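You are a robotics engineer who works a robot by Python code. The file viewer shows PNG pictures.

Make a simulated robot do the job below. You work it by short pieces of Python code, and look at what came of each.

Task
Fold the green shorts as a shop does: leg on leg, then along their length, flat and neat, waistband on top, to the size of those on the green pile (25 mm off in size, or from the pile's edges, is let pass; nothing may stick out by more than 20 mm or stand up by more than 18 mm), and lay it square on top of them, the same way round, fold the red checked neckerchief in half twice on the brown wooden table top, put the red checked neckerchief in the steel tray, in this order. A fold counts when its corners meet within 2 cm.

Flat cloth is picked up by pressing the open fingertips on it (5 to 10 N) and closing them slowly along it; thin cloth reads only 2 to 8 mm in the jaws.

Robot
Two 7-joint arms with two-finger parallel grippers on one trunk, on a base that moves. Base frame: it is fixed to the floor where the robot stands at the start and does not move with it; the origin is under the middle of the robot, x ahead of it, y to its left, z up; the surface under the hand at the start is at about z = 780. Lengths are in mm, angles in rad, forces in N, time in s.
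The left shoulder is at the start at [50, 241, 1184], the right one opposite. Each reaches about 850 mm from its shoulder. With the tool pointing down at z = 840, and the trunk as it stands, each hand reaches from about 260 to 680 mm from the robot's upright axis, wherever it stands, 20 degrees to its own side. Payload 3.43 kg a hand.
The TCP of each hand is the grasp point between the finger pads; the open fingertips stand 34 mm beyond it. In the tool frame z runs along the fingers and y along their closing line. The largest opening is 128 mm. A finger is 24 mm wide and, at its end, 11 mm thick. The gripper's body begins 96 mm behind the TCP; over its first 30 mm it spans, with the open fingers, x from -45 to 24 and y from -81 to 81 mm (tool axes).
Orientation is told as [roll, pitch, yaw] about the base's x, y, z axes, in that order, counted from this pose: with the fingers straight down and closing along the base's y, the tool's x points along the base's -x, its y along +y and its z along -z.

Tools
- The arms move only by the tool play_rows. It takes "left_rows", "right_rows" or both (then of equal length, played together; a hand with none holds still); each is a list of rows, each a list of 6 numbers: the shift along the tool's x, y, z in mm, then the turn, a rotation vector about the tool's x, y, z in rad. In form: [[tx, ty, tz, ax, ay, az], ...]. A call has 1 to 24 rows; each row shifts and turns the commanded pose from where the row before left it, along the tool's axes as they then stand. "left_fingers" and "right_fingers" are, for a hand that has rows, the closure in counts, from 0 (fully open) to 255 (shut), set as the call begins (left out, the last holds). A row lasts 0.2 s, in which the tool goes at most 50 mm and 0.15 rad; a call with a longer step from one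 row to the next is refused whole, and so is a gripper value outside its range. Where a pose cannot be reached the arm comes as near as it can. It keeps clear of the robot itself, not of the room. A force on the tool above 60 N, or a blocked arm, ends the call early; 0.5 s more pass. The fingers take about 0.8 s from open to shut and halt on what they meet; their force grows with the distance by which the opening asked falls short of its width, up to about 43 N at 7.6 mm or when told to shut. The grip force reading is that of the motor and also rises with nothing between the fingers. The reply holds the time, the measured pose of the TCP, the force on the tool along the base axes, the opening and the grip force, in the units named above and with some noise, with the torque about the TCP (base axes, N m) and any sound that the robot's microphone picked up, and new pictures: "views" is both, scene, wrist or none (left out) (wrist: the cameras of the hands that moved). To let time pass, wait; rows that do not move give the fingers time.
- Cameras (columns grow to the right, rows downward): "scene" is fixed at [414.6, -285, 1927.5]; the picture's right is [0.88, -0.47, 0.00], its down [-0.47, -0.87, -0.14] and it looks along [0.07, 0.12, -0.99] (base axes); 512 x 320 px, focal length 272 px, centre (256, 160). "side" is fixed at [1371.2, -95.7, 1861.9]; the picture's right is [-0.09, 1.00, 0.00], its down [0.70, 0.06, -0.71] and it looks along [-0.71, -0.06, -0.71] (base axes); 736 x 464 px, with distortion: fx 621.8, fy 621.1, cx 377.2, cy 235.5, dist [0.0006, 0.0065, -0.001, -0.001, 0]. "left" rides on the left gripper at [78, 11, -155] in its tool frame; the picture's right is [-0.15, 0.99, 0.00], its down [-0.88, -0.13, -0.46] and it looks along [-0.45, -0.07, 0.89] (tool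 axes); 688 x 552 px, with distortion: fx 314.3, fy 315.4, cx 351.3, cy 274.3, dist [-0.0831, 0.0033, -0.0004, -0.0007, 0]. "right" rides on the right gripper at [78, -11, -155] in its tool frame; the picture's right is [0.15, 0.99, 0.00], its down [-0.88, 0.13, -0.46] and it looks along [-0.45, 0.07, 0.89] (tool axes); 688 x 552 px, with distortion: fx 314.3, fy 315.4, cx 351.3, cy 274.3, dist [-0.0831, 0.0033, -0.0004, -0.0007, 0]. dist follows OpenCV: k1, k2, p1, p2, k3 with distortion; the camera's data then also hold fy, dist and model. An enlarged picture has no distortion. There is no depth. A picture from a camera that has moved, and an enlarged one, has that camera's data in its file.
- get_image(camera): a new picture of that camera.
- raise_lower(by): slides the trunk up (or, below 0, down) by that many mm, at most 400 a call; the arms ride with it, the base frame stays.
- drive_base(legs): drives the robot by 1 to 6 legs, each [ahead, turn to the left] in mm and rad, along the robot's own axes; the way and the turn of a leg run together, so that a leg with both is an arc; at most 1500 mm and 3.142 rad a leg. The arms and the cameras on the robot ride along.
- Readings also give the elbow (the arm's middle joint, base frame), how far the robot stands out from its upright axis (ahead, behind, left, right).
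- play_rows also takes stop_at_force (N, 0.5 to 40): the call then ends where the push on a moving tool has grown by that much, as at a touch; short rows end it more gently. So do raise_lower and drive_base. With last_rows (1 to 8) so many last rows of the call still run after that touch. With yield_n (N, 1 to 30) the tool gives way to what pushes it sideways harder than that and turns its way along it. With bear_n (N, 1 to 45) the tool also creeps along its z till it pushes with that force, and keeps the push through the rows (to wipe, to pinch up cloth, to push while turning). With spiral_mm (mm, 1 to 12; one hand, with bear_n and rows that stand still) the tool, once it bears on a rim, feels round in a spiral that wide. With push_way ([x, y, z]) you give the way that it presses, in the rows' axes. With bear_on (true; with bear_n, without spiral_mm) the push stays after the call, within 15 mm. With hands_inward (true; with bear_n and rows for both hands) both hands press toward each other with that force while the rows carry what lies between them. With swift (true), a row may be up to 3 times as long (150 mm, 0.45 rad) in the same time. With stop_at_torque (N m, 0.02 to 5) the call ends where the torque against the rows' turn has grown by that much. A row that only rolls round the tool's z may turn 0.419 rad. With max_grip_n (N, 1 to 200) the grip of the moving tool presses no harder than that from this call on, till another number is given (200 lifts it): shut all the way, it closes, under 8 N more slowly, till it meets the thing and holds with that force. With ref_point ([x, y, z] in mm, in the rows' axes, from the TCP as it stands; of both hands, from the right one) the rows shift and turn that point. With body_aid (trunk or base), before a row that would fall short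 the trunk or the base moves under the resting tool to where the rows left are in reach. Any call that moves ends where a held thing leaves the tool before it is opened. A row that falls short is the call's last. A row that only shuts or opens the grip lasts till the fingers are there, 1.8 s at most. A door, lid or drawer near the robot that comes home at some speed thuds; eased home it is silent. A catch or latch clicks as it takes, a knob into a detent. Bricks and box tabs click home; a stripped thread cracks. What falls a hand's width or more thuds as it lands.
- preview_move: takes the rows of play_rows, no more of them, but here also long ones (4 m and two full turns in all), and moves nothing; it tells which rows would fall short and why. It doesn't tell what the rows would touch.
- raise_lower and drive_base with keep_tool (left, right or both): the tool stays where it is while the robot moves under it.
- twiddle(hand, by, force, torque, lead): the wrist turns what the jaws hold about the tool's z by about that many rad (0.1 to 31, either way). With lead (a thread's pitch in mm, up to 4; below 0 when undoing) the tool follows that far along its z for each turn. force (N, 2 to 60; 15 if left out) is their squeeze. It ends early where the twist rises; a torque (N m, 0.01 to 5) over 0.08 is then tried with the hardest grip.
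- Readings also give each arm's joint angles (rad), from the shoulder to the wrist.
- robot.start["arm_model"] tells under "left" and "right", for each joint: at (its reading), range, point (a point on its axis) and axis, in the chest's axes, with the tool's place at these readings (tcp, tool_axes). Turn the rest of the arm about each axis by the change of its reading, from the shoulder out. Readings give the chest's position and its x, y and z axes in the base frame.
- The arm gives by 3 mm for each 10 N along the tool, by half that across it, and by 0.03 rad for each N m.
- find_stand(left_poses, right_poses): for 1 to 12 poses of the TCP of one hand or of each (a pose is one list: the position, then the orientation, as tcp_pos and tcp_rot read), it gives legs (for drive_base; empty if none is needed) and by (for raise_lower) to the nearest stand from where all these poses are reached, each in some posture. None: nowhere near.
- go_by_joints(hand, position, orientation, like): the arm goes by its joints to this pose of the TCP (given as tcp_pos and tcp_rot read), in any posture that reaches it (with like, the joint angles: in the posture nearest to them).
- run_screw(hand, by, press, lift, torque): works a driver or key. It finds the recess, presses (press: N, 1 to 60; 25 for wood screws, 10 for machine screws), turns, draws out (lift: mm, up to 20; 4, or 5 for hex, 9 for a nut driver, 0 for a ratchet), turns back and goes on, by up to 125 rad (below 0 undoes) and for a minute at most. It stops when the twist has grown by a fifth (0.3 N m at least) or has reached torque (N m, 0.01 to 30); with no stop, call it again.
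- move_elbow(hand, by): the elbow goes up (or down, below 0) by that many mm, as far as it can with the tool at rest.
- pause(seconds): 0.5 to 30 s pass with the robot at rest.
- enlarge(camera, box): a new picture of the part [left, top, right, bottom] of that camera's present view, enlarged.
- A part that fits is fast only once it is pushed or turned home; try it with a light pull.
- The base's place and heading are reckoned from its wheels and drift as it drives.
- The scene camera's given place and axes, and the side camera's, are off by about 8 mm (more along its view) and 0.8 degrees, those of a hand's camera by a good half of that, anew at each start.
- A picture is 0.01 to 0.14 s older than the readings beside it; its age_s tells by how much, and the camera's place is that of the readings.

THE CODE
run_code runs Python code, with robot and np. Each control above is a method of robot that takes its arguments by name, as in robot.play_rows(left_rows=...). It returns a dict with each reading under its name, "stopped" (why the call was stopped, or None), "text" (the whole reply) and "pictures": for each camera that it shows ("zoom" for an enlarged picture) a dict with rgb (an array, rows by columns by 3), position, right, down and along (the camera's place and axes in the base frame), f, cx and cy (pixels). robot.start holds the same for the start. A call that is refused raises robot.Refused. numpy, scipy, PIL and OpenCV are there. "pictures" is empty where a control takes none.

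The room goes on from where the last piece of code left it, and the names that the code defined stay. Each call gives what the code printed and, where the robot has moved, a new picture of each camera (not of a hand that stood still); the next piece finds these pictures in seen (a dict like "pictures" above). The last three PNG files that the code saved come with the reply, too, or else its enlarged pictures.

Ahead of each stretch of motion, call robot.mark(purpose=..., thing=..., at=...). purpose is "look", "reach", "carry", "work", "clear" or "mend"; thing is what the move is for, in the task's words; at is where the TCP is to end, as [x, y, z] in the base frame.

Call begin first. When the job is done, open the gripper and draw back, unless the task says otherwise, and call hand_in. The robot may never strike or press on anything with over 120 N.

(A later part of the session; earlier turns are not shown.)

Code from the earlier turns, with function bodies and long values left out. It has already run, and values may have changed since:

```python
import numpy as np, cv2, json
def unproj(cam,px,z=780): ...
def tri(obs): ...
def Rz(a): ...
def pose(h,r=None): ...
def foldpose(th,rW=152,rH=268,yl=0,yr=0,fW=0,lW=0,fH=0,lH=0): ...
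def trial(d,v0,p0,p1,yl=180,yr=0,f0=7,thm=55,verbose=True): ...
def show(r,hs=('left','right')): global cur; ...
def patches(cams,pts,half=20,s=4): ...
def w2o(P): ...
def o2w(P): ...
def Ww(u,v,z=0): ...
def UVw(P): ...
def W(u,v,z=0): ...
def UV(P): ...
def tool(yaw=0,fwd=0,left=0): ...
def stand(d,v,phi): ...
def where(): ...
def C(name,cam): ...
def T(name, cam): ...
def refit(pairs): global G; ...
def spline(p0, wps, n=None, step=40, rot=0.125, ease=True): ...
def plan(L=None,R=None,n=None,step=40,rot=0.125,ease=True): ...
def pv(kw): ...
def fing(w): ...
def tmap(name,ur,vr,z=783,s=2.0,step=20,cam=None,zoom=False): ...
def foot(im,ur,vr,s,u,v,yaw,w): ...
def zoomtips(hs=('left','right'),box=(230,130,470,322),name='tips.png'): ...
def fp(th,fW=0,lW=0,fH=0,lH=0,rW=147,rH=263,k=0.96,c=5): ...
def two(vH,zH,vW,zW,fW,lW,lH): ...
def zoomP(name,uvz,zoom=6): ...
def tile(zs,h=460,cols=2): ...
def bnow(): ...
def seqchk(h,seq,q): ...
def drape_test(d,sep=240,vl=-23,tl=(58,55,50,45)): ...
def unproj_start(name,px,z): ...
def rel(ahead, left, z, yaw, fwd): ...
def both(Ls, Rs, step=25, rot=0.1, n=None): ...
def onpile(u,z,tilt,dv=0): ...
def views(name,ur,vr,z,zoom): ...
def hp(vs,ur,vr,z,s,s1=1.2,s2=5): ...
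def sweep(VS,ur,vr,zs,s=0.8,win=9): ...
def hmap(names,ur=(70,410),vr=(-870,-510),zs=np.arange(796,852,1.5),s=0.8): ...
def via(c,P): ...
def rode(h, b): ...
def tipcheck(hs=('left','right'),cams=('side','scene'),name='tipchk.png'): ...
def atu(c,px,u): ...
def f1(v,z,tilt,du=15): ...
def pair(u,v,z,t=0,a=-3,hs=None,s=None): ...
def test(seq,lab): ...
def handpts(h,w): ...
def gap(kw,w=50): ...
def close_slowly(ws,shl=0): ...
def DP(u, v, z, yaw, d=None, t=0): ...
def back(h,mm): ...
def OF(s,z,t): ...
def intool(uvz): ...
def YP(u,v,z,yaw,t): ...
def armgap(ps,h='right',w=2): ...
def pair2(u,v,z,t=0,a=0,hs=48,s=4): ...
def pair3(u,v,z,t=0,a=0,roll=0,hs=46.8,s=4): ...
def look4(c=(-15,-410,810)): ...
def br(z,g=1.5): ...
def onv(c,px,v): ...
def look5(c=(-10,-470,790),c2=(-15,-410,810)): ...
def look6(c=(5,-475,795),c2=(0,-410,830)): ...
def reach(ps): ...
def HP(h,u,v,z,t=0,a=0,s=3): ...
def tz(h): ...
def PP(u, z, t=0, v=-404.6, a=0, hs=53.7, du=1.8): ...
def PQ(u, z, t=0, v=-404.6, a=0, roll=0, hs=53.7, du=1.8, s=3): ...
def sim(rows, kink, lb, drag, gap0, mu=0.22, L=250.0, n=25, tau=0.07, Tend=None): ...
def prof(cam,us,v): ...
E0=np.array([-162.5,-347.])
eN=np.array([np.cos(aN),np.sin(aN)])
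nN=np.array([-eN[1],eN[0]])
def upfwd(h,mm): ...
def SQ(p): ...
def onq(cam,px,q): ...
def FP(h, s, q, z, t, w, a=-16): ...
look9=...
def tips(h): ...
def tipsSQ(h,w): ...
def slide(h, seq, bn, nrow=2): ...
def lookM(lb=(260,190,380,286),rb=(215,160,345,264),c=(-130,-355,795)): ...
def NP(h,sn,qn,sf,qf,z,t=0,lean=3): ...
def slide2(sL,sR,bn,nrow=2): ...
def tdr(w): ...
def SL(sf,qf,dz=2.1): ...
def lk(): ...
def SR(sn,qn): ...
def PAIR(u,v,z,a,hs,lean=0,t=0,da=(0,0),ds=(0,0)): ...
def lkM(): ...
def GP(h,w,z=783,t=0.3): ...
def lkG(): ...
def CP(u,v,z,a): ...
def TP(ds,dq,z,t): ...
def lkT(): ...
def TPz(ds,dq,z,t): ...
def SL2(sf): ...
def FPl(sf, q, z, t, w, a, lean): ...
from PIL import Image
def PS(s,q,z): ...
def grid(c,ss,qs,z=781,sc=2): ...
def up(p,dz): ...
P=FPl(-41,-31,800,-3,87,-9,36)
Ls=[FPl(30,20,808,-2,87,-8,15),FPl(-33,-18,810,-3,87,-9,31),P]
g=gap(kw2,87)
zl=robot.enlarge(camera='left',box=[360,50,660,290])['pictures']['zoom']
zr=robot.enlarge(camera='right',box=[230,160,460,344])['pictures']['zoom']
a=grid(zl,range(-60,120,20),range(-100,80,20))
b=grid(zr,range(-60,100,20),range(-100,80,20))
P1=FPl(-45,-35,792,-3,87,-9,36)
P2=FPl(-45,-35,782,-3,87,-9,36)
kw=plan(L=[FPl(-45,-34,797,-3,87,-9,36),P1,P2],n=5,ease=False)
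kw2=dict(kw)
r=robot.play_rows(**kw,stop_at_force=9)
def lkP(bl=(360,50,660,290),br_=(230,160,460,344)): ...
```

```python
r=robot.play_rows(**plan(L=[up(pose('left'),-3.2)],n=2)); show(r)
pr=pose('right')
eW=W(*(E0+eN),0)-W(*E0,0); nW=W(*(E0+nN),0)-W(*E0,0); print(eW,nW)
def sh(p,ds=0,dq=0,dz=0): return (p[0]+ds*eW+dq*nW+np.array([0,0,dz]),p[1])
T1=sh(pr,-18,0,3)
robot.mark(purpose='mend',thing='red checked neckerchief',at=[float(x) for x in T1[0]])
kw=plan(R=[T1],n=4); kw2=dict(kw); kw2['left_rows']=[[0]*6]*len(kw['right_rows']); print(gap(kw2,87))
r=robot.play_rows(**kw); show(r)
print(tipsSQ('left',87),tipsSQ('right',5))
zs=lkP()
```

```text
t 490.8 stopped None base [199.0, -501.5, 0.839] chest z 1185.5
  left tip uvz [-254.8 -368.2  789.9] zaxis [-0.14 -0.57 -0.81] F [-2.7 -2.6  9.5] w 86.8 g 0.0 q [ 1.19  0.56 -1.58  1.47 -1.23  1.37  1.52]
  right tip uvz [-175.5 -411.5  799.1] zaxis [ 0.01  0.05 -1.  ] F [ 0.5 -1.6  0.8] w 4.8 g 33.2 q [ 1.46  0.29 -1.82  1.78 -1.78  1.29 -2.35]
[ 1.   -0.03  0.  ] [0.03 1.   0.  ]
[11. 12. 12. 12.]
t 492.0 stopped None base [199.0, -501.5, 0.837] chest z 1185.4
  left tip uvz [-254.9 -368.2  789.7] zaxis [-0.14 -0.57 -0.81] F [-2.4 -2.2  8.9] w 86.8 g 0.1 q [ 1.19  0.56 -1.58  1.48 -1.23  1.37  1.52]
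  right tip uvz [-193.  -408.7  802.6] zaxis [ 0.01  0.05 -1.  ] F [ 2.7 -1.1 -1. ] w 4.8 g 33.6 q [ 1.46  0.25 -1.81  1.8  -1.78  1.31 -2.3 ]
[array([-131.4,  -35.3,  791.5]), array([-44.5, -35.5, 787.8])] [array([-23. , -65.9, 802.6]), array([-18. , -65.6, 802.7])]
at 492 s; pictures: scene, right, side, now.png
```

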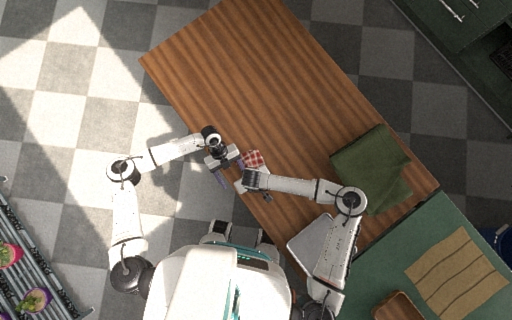

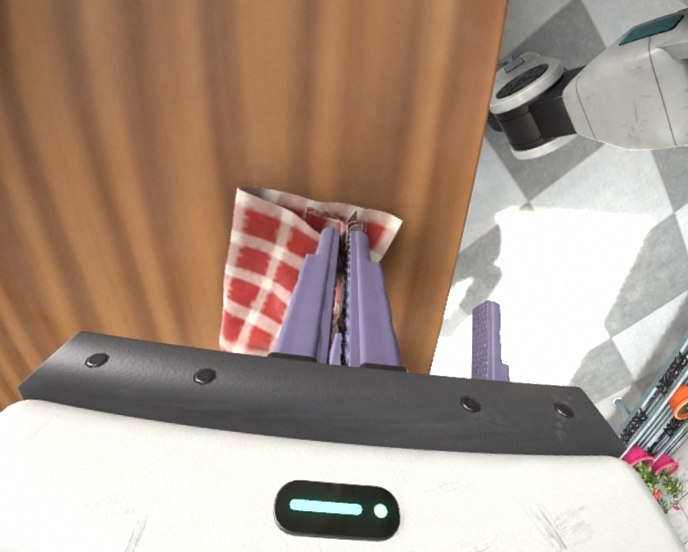

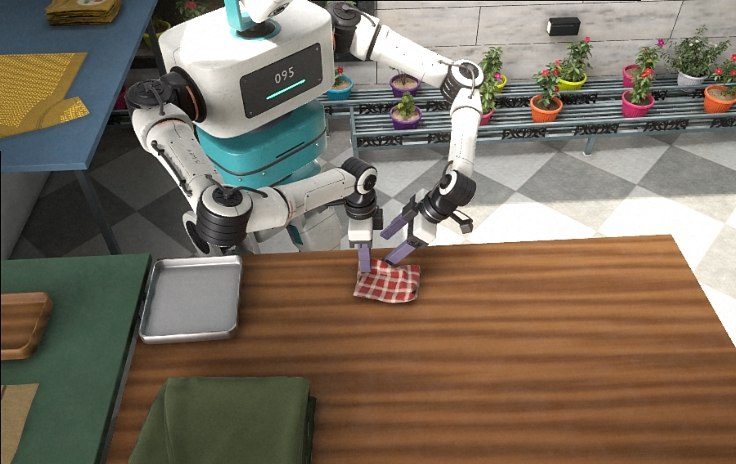

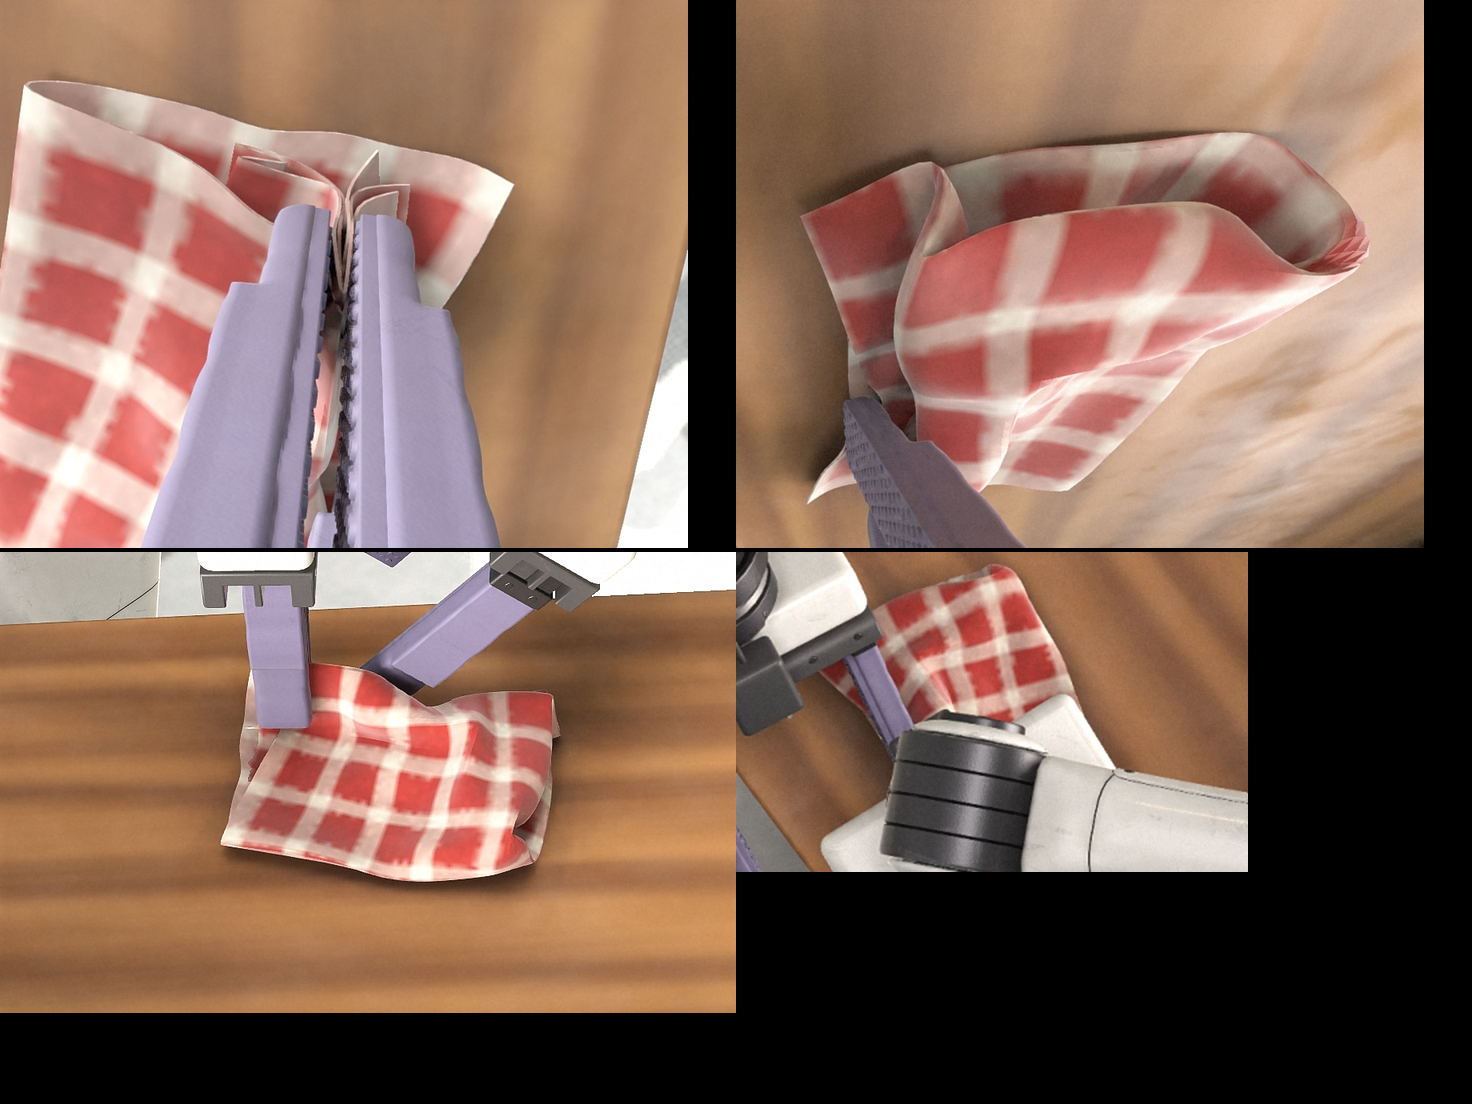

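```python
def t2(pr_,pl_,z=None):
    z=z or zs
    out=tri([(z[0],pr_),(z[1],(pl_[0]-736,pl_[1]))])
    return out
o=t2((513,185),(807,503)); print(o)
P=o[0] if isinstance(o,tuple) else o
print(SQ(P))
for nm,px,z in [('NL',(513,185),783),('NL',(513,185),790),('NR',(377,151),790),('FR',(409,184),799),('FL',(398,192),800),('Lfold',(26,82),786),('Rfold',(236,146),792)]:
    print(nm,np.round(SQ(unproj(zs[0],px,z)),1))
```

```text
[-231.16 -422.05  789.42]
[-56.1 -84.9 789.4]
NL [-56.7 -82.7 783. ]
NL [-55.2 -85.  790. ]
NR [-24.1 -86.6 790. ]
FR [-31.6 -83.8 799. ]
FL [-29.6 -82.  800. ]
Lfold [ 52.7 -85.4 786. ]
Rfold [  6.  -82.4 792. ]
at 492 s; pictures: none, as the robot has not moved
```

```python
T2=sh(pose('right'),-18,-1,2)
robot.mark(purpose='mend',thing='red checked neckerchief',at=[float(x) for x in T2[0]])
kw=plan(R=[T2],n=4); kw2=dict(kw); kw2['left_rows']=[[0]*6]*len(kw['right_rows']); print(gap(kw2,87))
r=robot.play_rows(**kw); show(r)
print(tipsSQ('left',87),tipsSQ('right',5))
zs=lkP()
```

```text
[13. 14. 14. 14.]
t 493.1 stopped None base [199.0, -501.5, 0.837] chest z 1185.4
  left tip uvz [-257.  -368.   789.7] zaxis [-0.14 -0.57 -0.81] F [-8.4 -1.8 10.2] w 86.0 g 0.1 q [ 1.19  0.57 -1.58  1.48 -1.23  1.37  1.51]
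  right tip uvz [-205.3 -407.5  803.8] zaxis [ 0.03  0.04 -1.  ] F [12.2 -0.6 -1.6] w 5.4 g 35.3 q [ 1.46  0.21 -1.81  1.8  -1.79  1.32 -2.24]
[array([-133.6,  -35.3,  791.5]), array([-46.6, -35.8, 787.8])] [array([-35.3, -66.5, 803.8]), array([-30.3, -66.4, 803.9])]
at 493 s; pictures: scene, right, side, now.png
```

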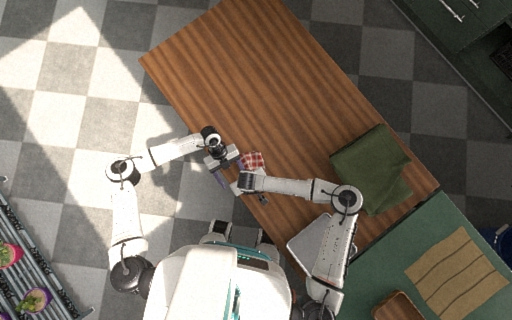

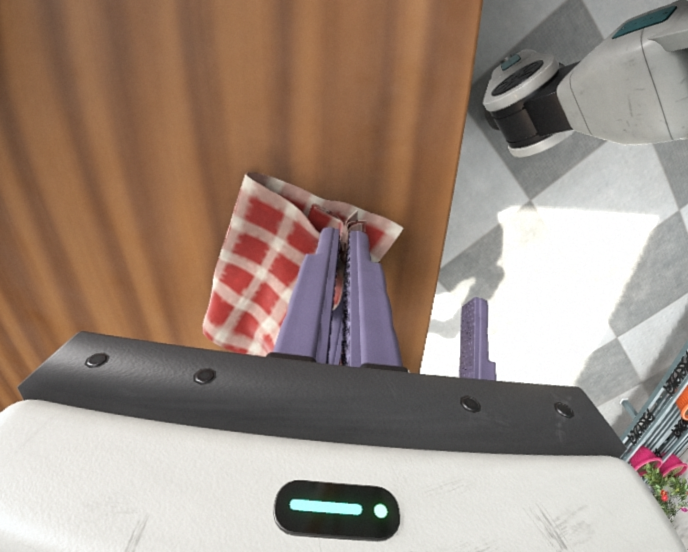

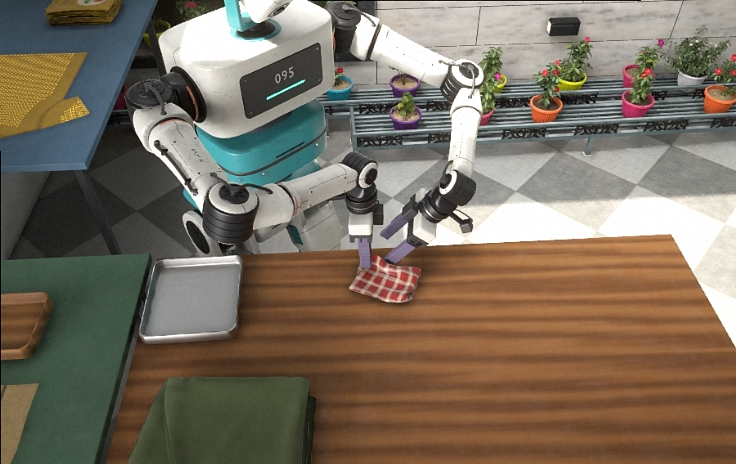

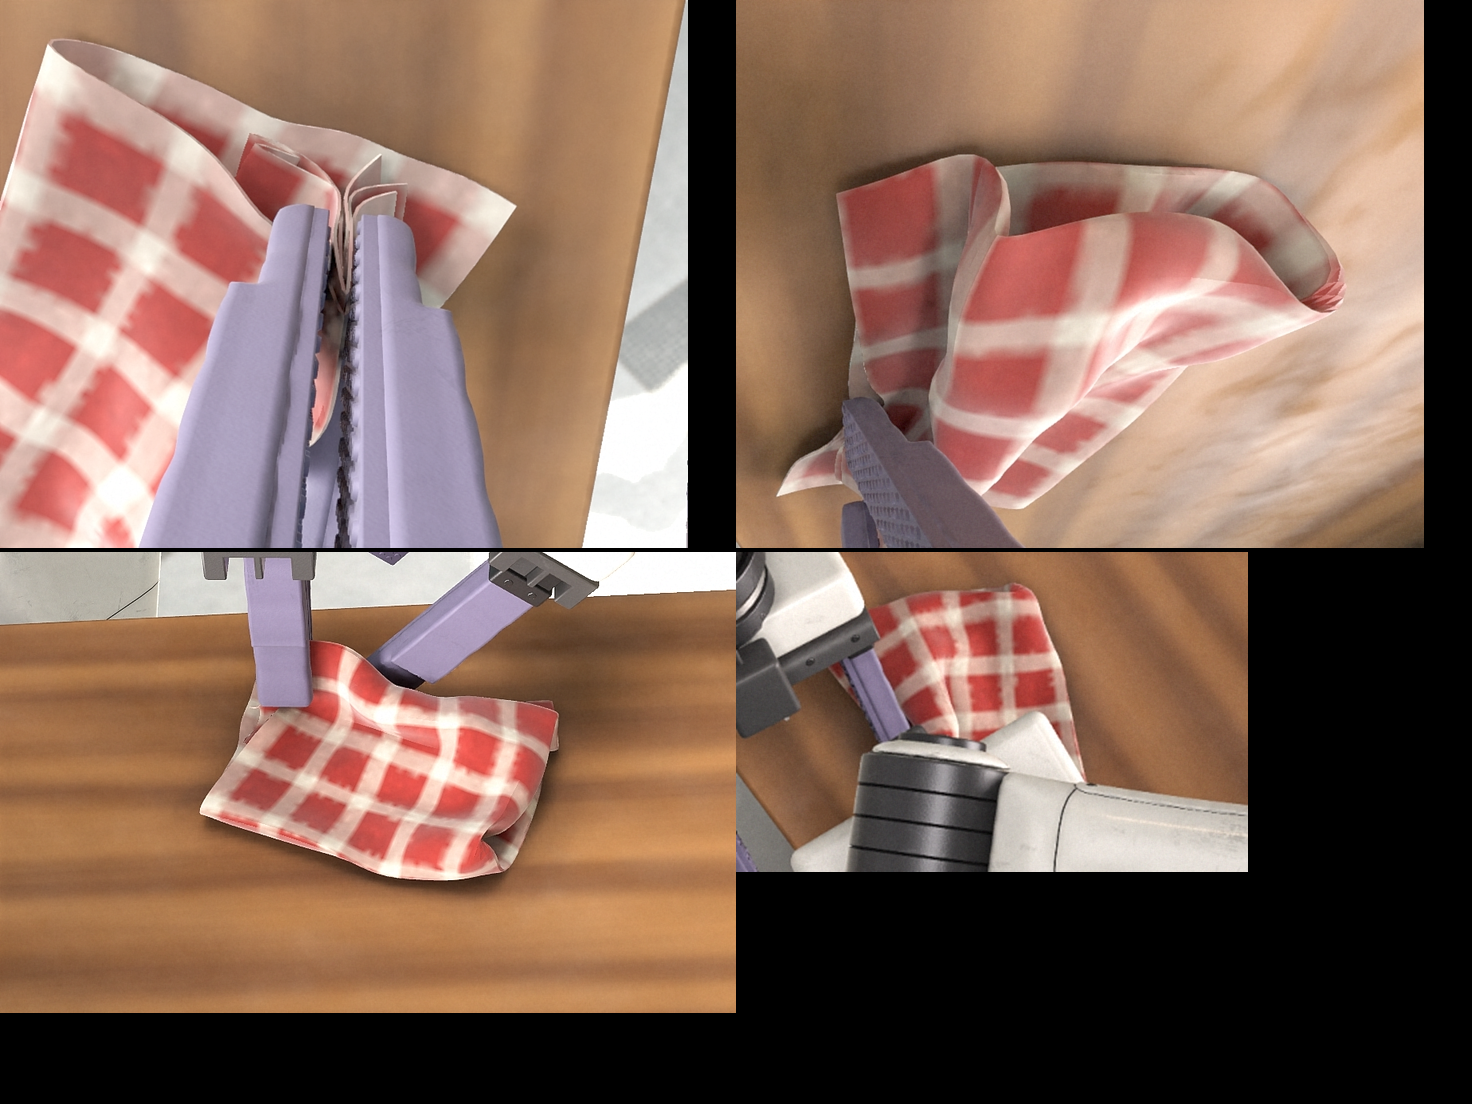

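```python
def HS(h,s,q,z,t,a,lean=3):
    uv=E0+s*eN+q*nN
    return HP(h,uv[0],uv[1],z,t,a,lean)
from scipy.spatial.transform import Rotation as Rot
chk=HS('right',-2.6,-65.8,799,0,-6); print(chk[0]-pr[0], np.degrees(Rot.from_matrix(chk[1]@pr[1].T).as_rotvec()))
T3=HS('right',-2,-66,802,-21,-6)
robot.mark(purpose='mend',thing='red checked neckerchief',at=[float(x) for x in T3[0]])
kw=plan(R=[HS('right',-16,-66,804,-6,-6),T3],n=6); kw2=dict(kw); kw2['left_rows']=[[0]*6]*len(kw['right_rows']); print(gap(kw2,87)); assert pv(kw)
r=robot.play_rows(**kw); show(r)
print(tipsSQ('left',87),tipsSQ('right',5))
zs=lkP()
```

```text
[ 0.3  -0.21 -0.15] [0.19 0.29 0.3 ]
[14. 15. 17. 18. 19. 20.]
preview 6 rows 10.4 0.075 every row is in reach
t 495.4 stopped None base [199.0, -501.5, 0.837] chest z 1185.4
  left tip uvz [-255.1 -368.4  789.7] zaxis [-0.14 -0.57 -0.81] F [-2.8 -2.2  7.9] w 86.8 g 0.0 q [ 1.19  0.56 -1.58  1.48 -1.23  1.37  1.52]
  right tip uvz [-180.7 -411.3  801.6] zaxis [-0.36  0.1  -0.93] F [ 1.2 -1.1  0.3] w 4.8 g 33.6 q [ 1.33  0.46 -1.68  1.65 -1.47  1.18 -2.78]
[array([-131.6,  -35.5,  791.7]), array([-44.6, -35.8, 787.8])] [array([-10.3, -66.5, 802.5]), array([ -5.6, -66.2, 800.7])]
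at 495 s; pictures: scene, right, side, now.png
```

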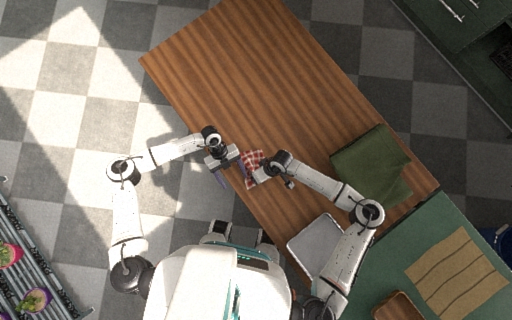

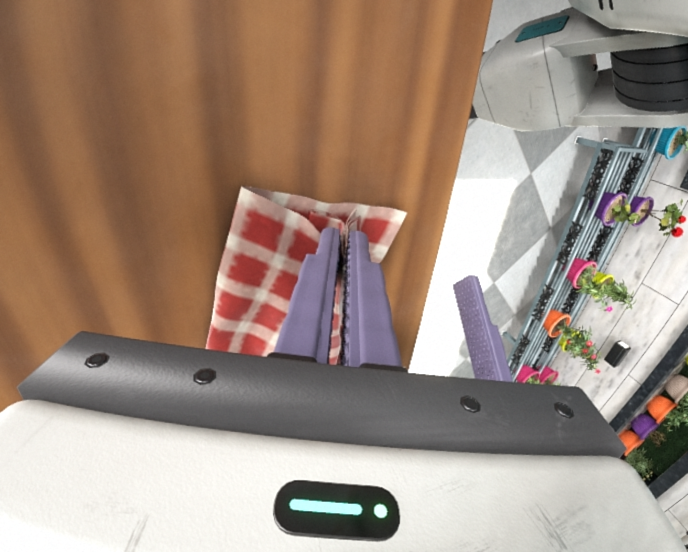

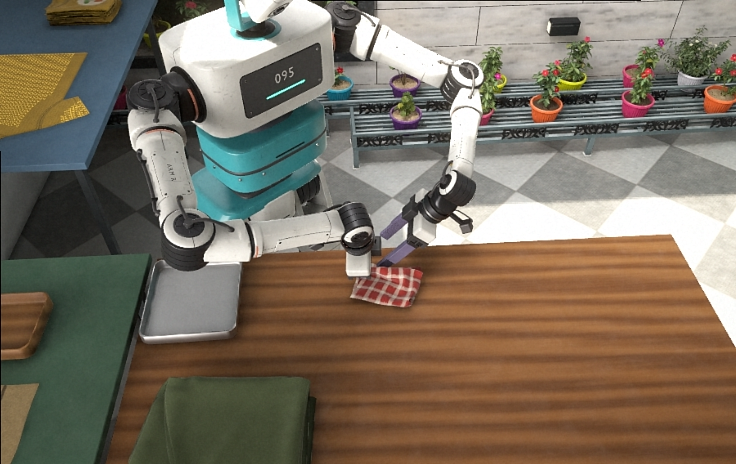

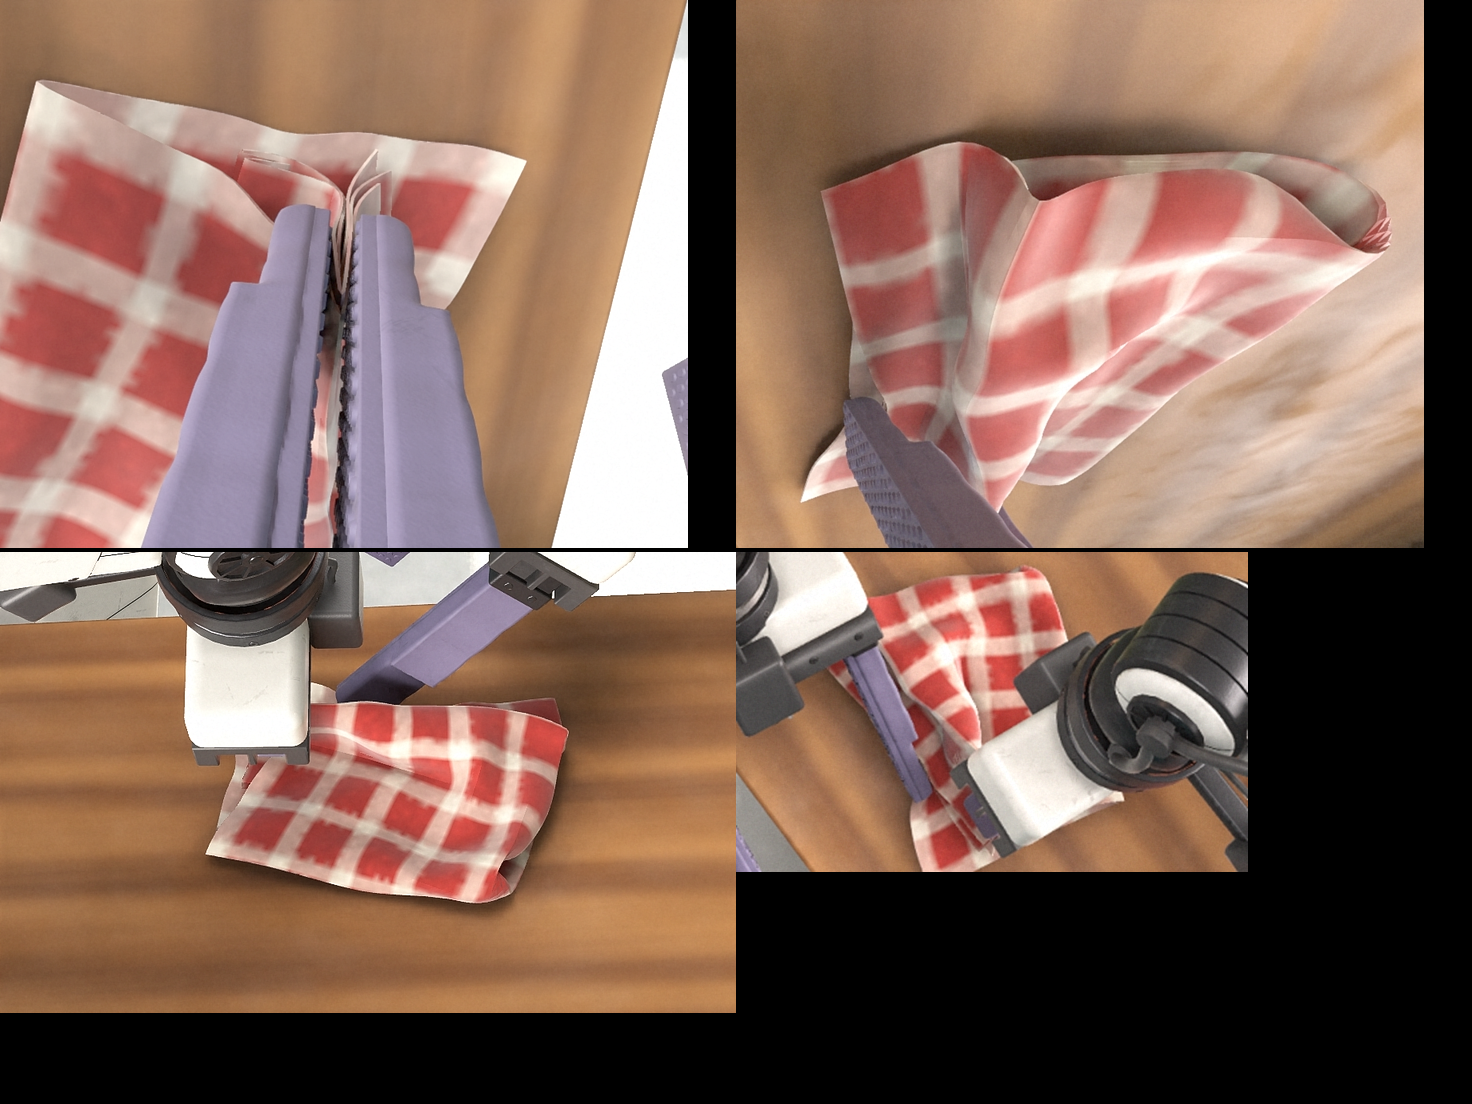

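```python
T4=HS('right',-3,-66,785,-17,-6)
robot.mark(purpose='mend',thing='red checked neckerchief',at=[float(x) for x in T4[0]])
kw=plan(R=[HS('right',-7,-66,794,-20,-6),T4],n=5); assert pv(kw)
r=robot.play_rows(**kw); show(r)
print(tipsSQ('left',87),tipsSQ('right',5))
zs=lkP()
```

```text
preview 5 rows 4.0 0.019 every row is in reach
t 496.7 stopped None base [199.0, -501.5, 0.839] chest z 1185.5
  left tip uvz [-255.2 -368.5  789.7] zaxis [-0.14 -0.57 -0.81] F [-2.3 -1.6  7.5] w 86.8 g 0.0 q [ 1.19  0.56 -1.58  1.48 -1.23  1.37  1.52]
  right tip uvz [-178.1 -409.7  791.4] zaxis [-0.3   0.09 -0.95] F [ 0.2 -2.7 14.3] w 5.4 g 34.4 q [ 1.33  0.44 -1.7   1.66 -1.54  1.17 -2.71]
[array([-131.7,  -35.7,  791.6]), array([-44.8, -35.8, 787.8])] [array([ -8. , -64.5, 792.2]), array([ -3.2, -64.3, 790.7])]
at 497 s; pictures: scene, right, side, now.png
```

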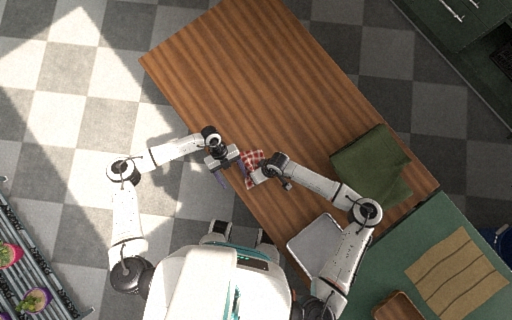

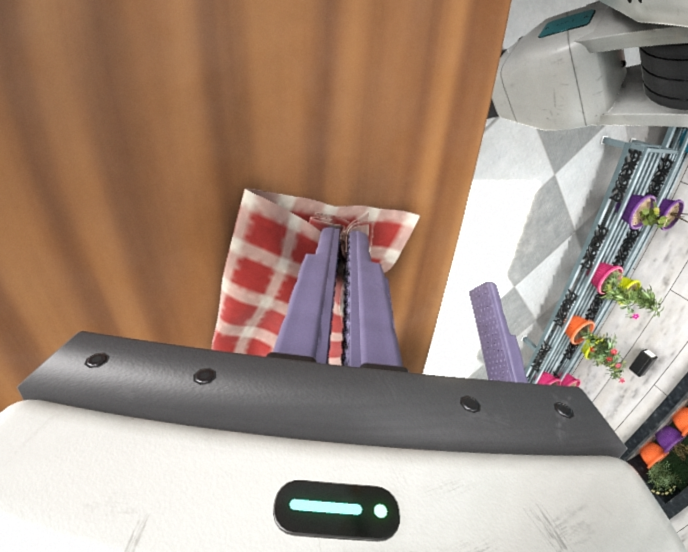

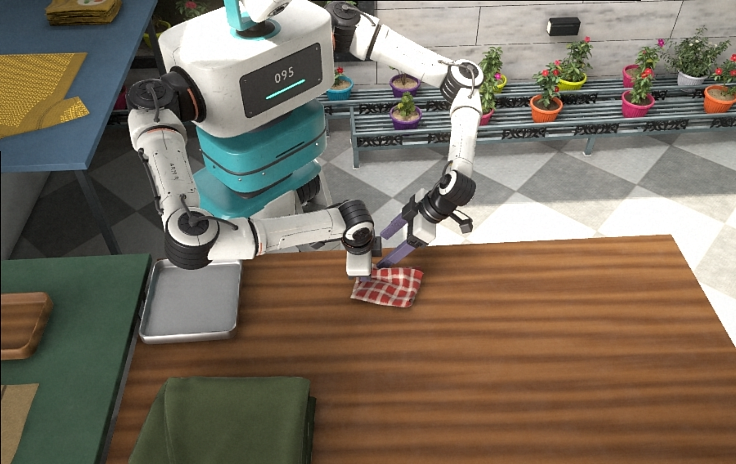

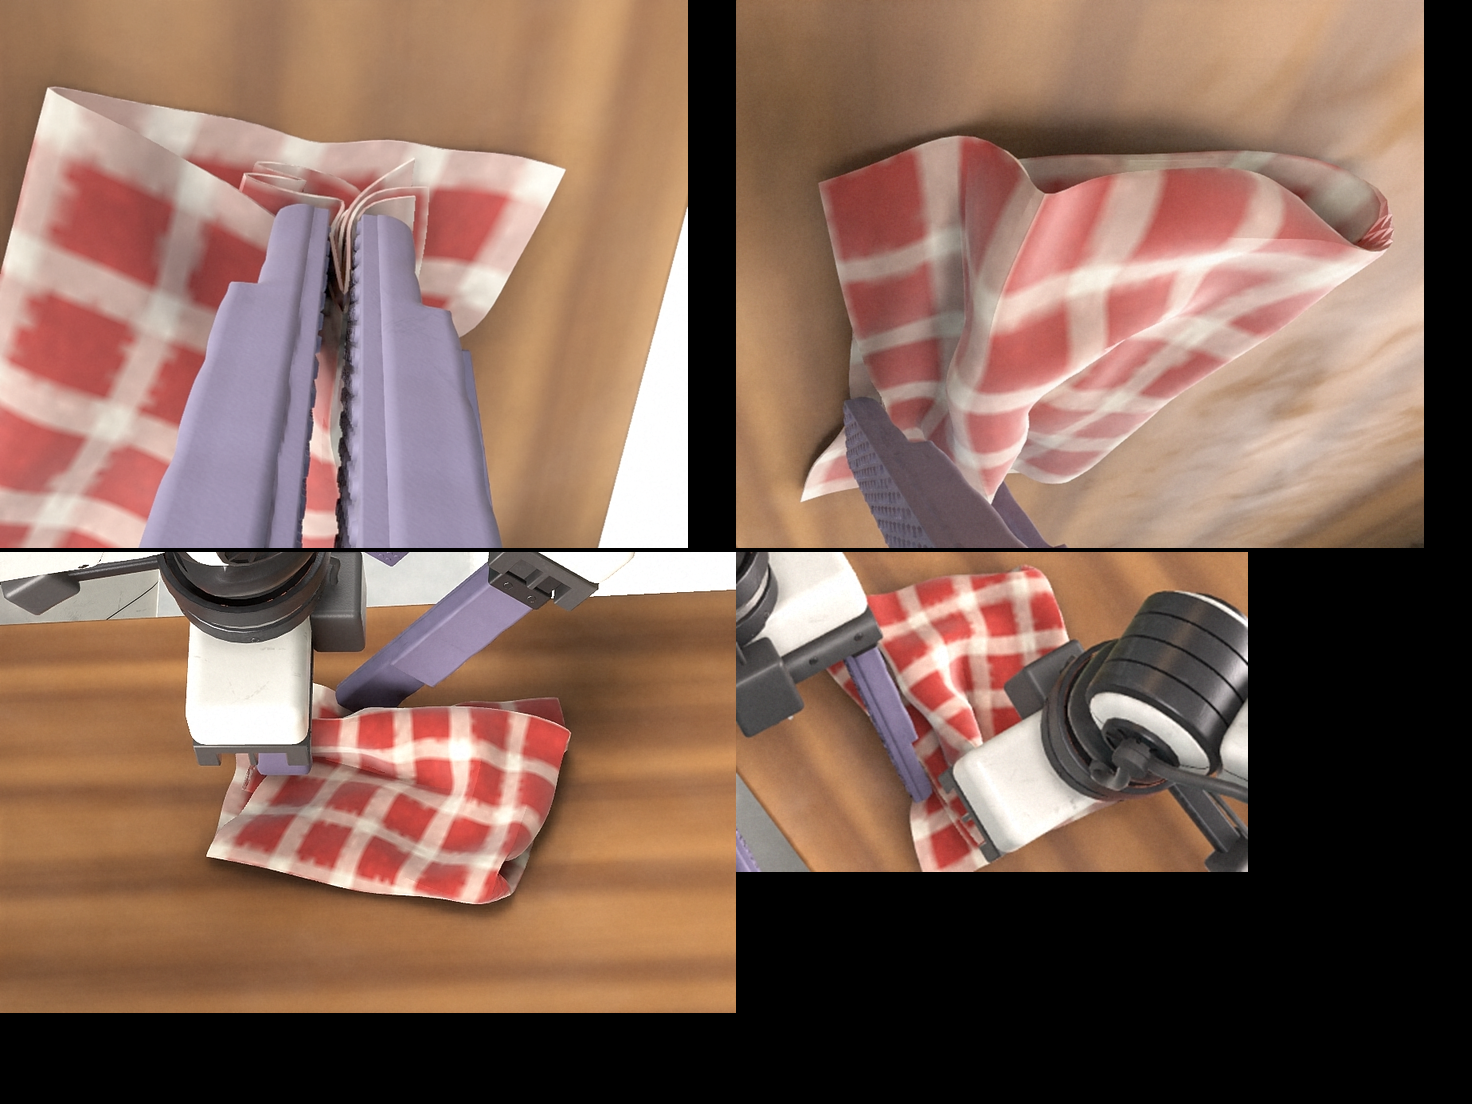

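```python
U=up(pose('left'),30)
robot.mark(purpose='mend',thing='red checked neckerchief',at=[float(x) for x in U[0]])
r=robot.play_rows(**plan(L=[U],n=3)); show(r)
def FR_(sf,qf,z,t,w,a=-6,lean=3):
    # right hand from its far fingertip's inner edge
    p=np.r_[E0+sf*eN+qf*nN,z]; y=Rz(np.radians(a))@np.array([np.cos(np.radians(t)),0,np.sin(np.radians(t))])
    c=p-y*w/2; return HP('right',c[0],c[1],c[2],t,a,lean),w,a
seq=[FR_(-3.2,-64.3,790.7,-17,5),FR_(-3.6,-64.3,789,-6,12),FR_(-3.7,-64.3,788.2,-2,20)]
robot.mark(purpose='mend',thing='red checked neckerchief',at=[float(x) for x in seq[-1][0][0]])
r=slide('right',seq,11,nrow=2)
zs=lkP((340,60,640,300))
```

```text
t 497.8 stopped None base [199.0, -501.5, 0.837] chest z 1185.4
  left tip uvz [-255.6 -367.5  816.9] zaxis [-0.14 -0.57 -0.81] F [-0.6 -2.9  0.5] w 87.0 g 0.2 q [ 1.23  0.58 -1.56  1.52 -1.21  1.41  1.57]
  right tip uvz [-178.  -409.6  791.3] zaxis [-0.3   0.09 -0.95] F [ 0.  -3.  14.5] w 5.4 g 35.4 q [ 1.33  0.44 -1.7   1.66 -1.54  1.17 -2.71]
t 499.0 stopped None base [199.0, -501.5, 0.837] chest z 1185.3
  left tip uvz [-255.3 -367.4  816.6] zaxis [-0.15 -0.57 -0.81] F [-0.2 -2.8  0.8] w 87.0 g 0.1 q [ 1.23  0.58 -1.56  1.52 -1.21  1.41  1.57]
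  right tip uvz [-179.5 -411.5  785.5] zaxis [-0.1   0.06 -0.99] F [ 2.2 -0.8  1.6] w 11.6 g 0.0 q [ 1.4   0.35 -1.79  1.75 -1.73  1.22 -2.46]
    [array([-12.4, -66.6, 786.1]), array([ -0.9, -66. , 784.8])] [0.08, 0.44, 0.22]
t 499.8 stopped None base [199.0, -501.5, 0.837] chest z 1185.4
  left tip uvz [-255.6 -367.4  816.5] zaxis [-0.15 -0.57 -0.81] F [-0.3 -2.9  0.9] w 87.0 g 0.0 q [ 1.23  0.58 -1.56  1.52 -1.21  1.41  1.57]
  right tip uvz [-183.2 -410.2  783.3] zaxis [-0.03  0.05 -1.  ] F [ 3.6 -1.4  9.9] w 19.8 g 0.4 q [ 1.41  0.29 -1.82  1.76 -1.79  1.26 -2.37]
    [array([-20.4, -66.1, 783.6]), array([ -0.6, -65.2, 782.9])] [0.32, 0.07, -0.01]
at 500 s; pictures: scene, right, left, side, now.png
```

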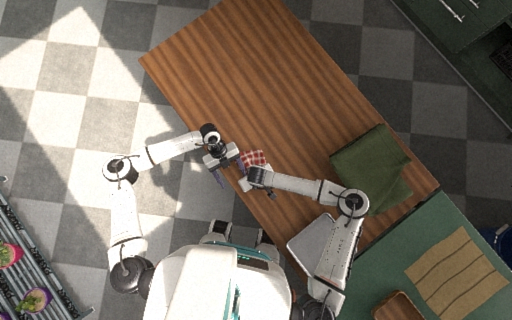

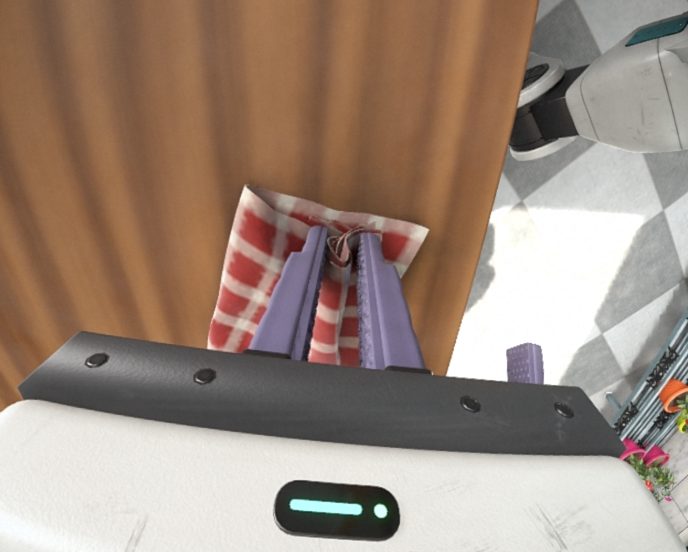

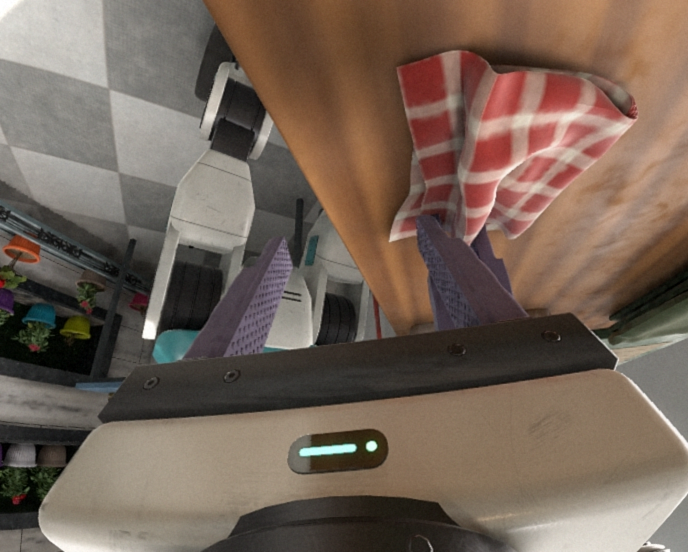

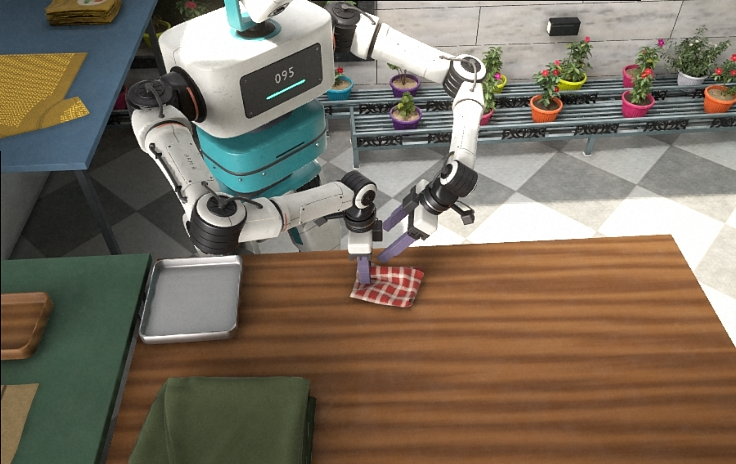

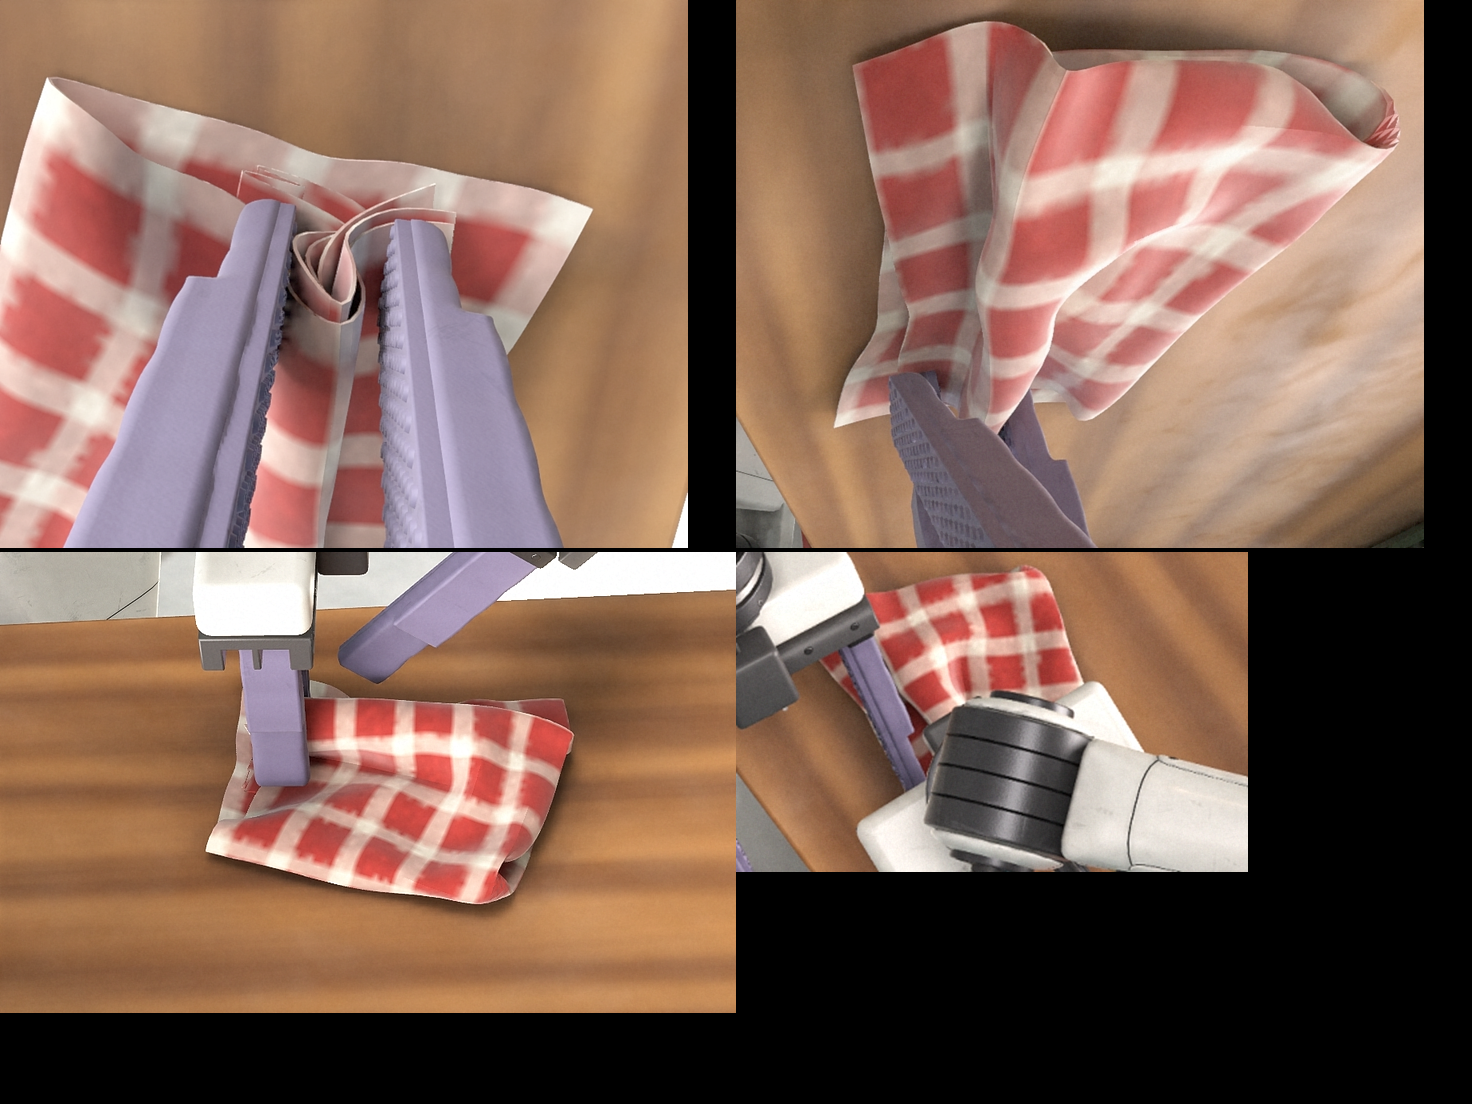

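```python
seq=[FR_(-0.6,-65.2,782.9,-2,20),FR_(-0.6,-65.2,782.9,-1.3,31)]
robot.mark(purpose='mend',thing='red checked neckerchief',at=[float(x) for x in seq[-1][0][0]])
r=slide('right',seq,11,nrow=2)
zs=lkP((340,60,640,300))
```

```text
t 500.9 stopped None base [199.0, -501.5, 0.837] chest z 1185.4
  left tip uvz [-255.7 -368.   816.7] zaxis [-0.15 -0.57 -0.81] F [-0.2 -2.7  0.7] w 87.0 g 0.1 q [ 1.23  0.58 -1.56  1.52 -1.21  1.41  1.57]
  right tip uvz [-188.3 -409.6  783.2] zaxis [-0.01  0.05 -1.  ] F [ 5.8 -1.3 10.4] w 31.0 g 0.8 q [ 1.41  0.28 -1.82  1.77 -1.81  1.26 -2.34]
    [array([-31.2, -66.6, 783.5]), array([ -0.2, -65.1, 782.8])] [0.38, 0.21, 0.07]
at 501 s; pictures: scene, right, side, now.png
```

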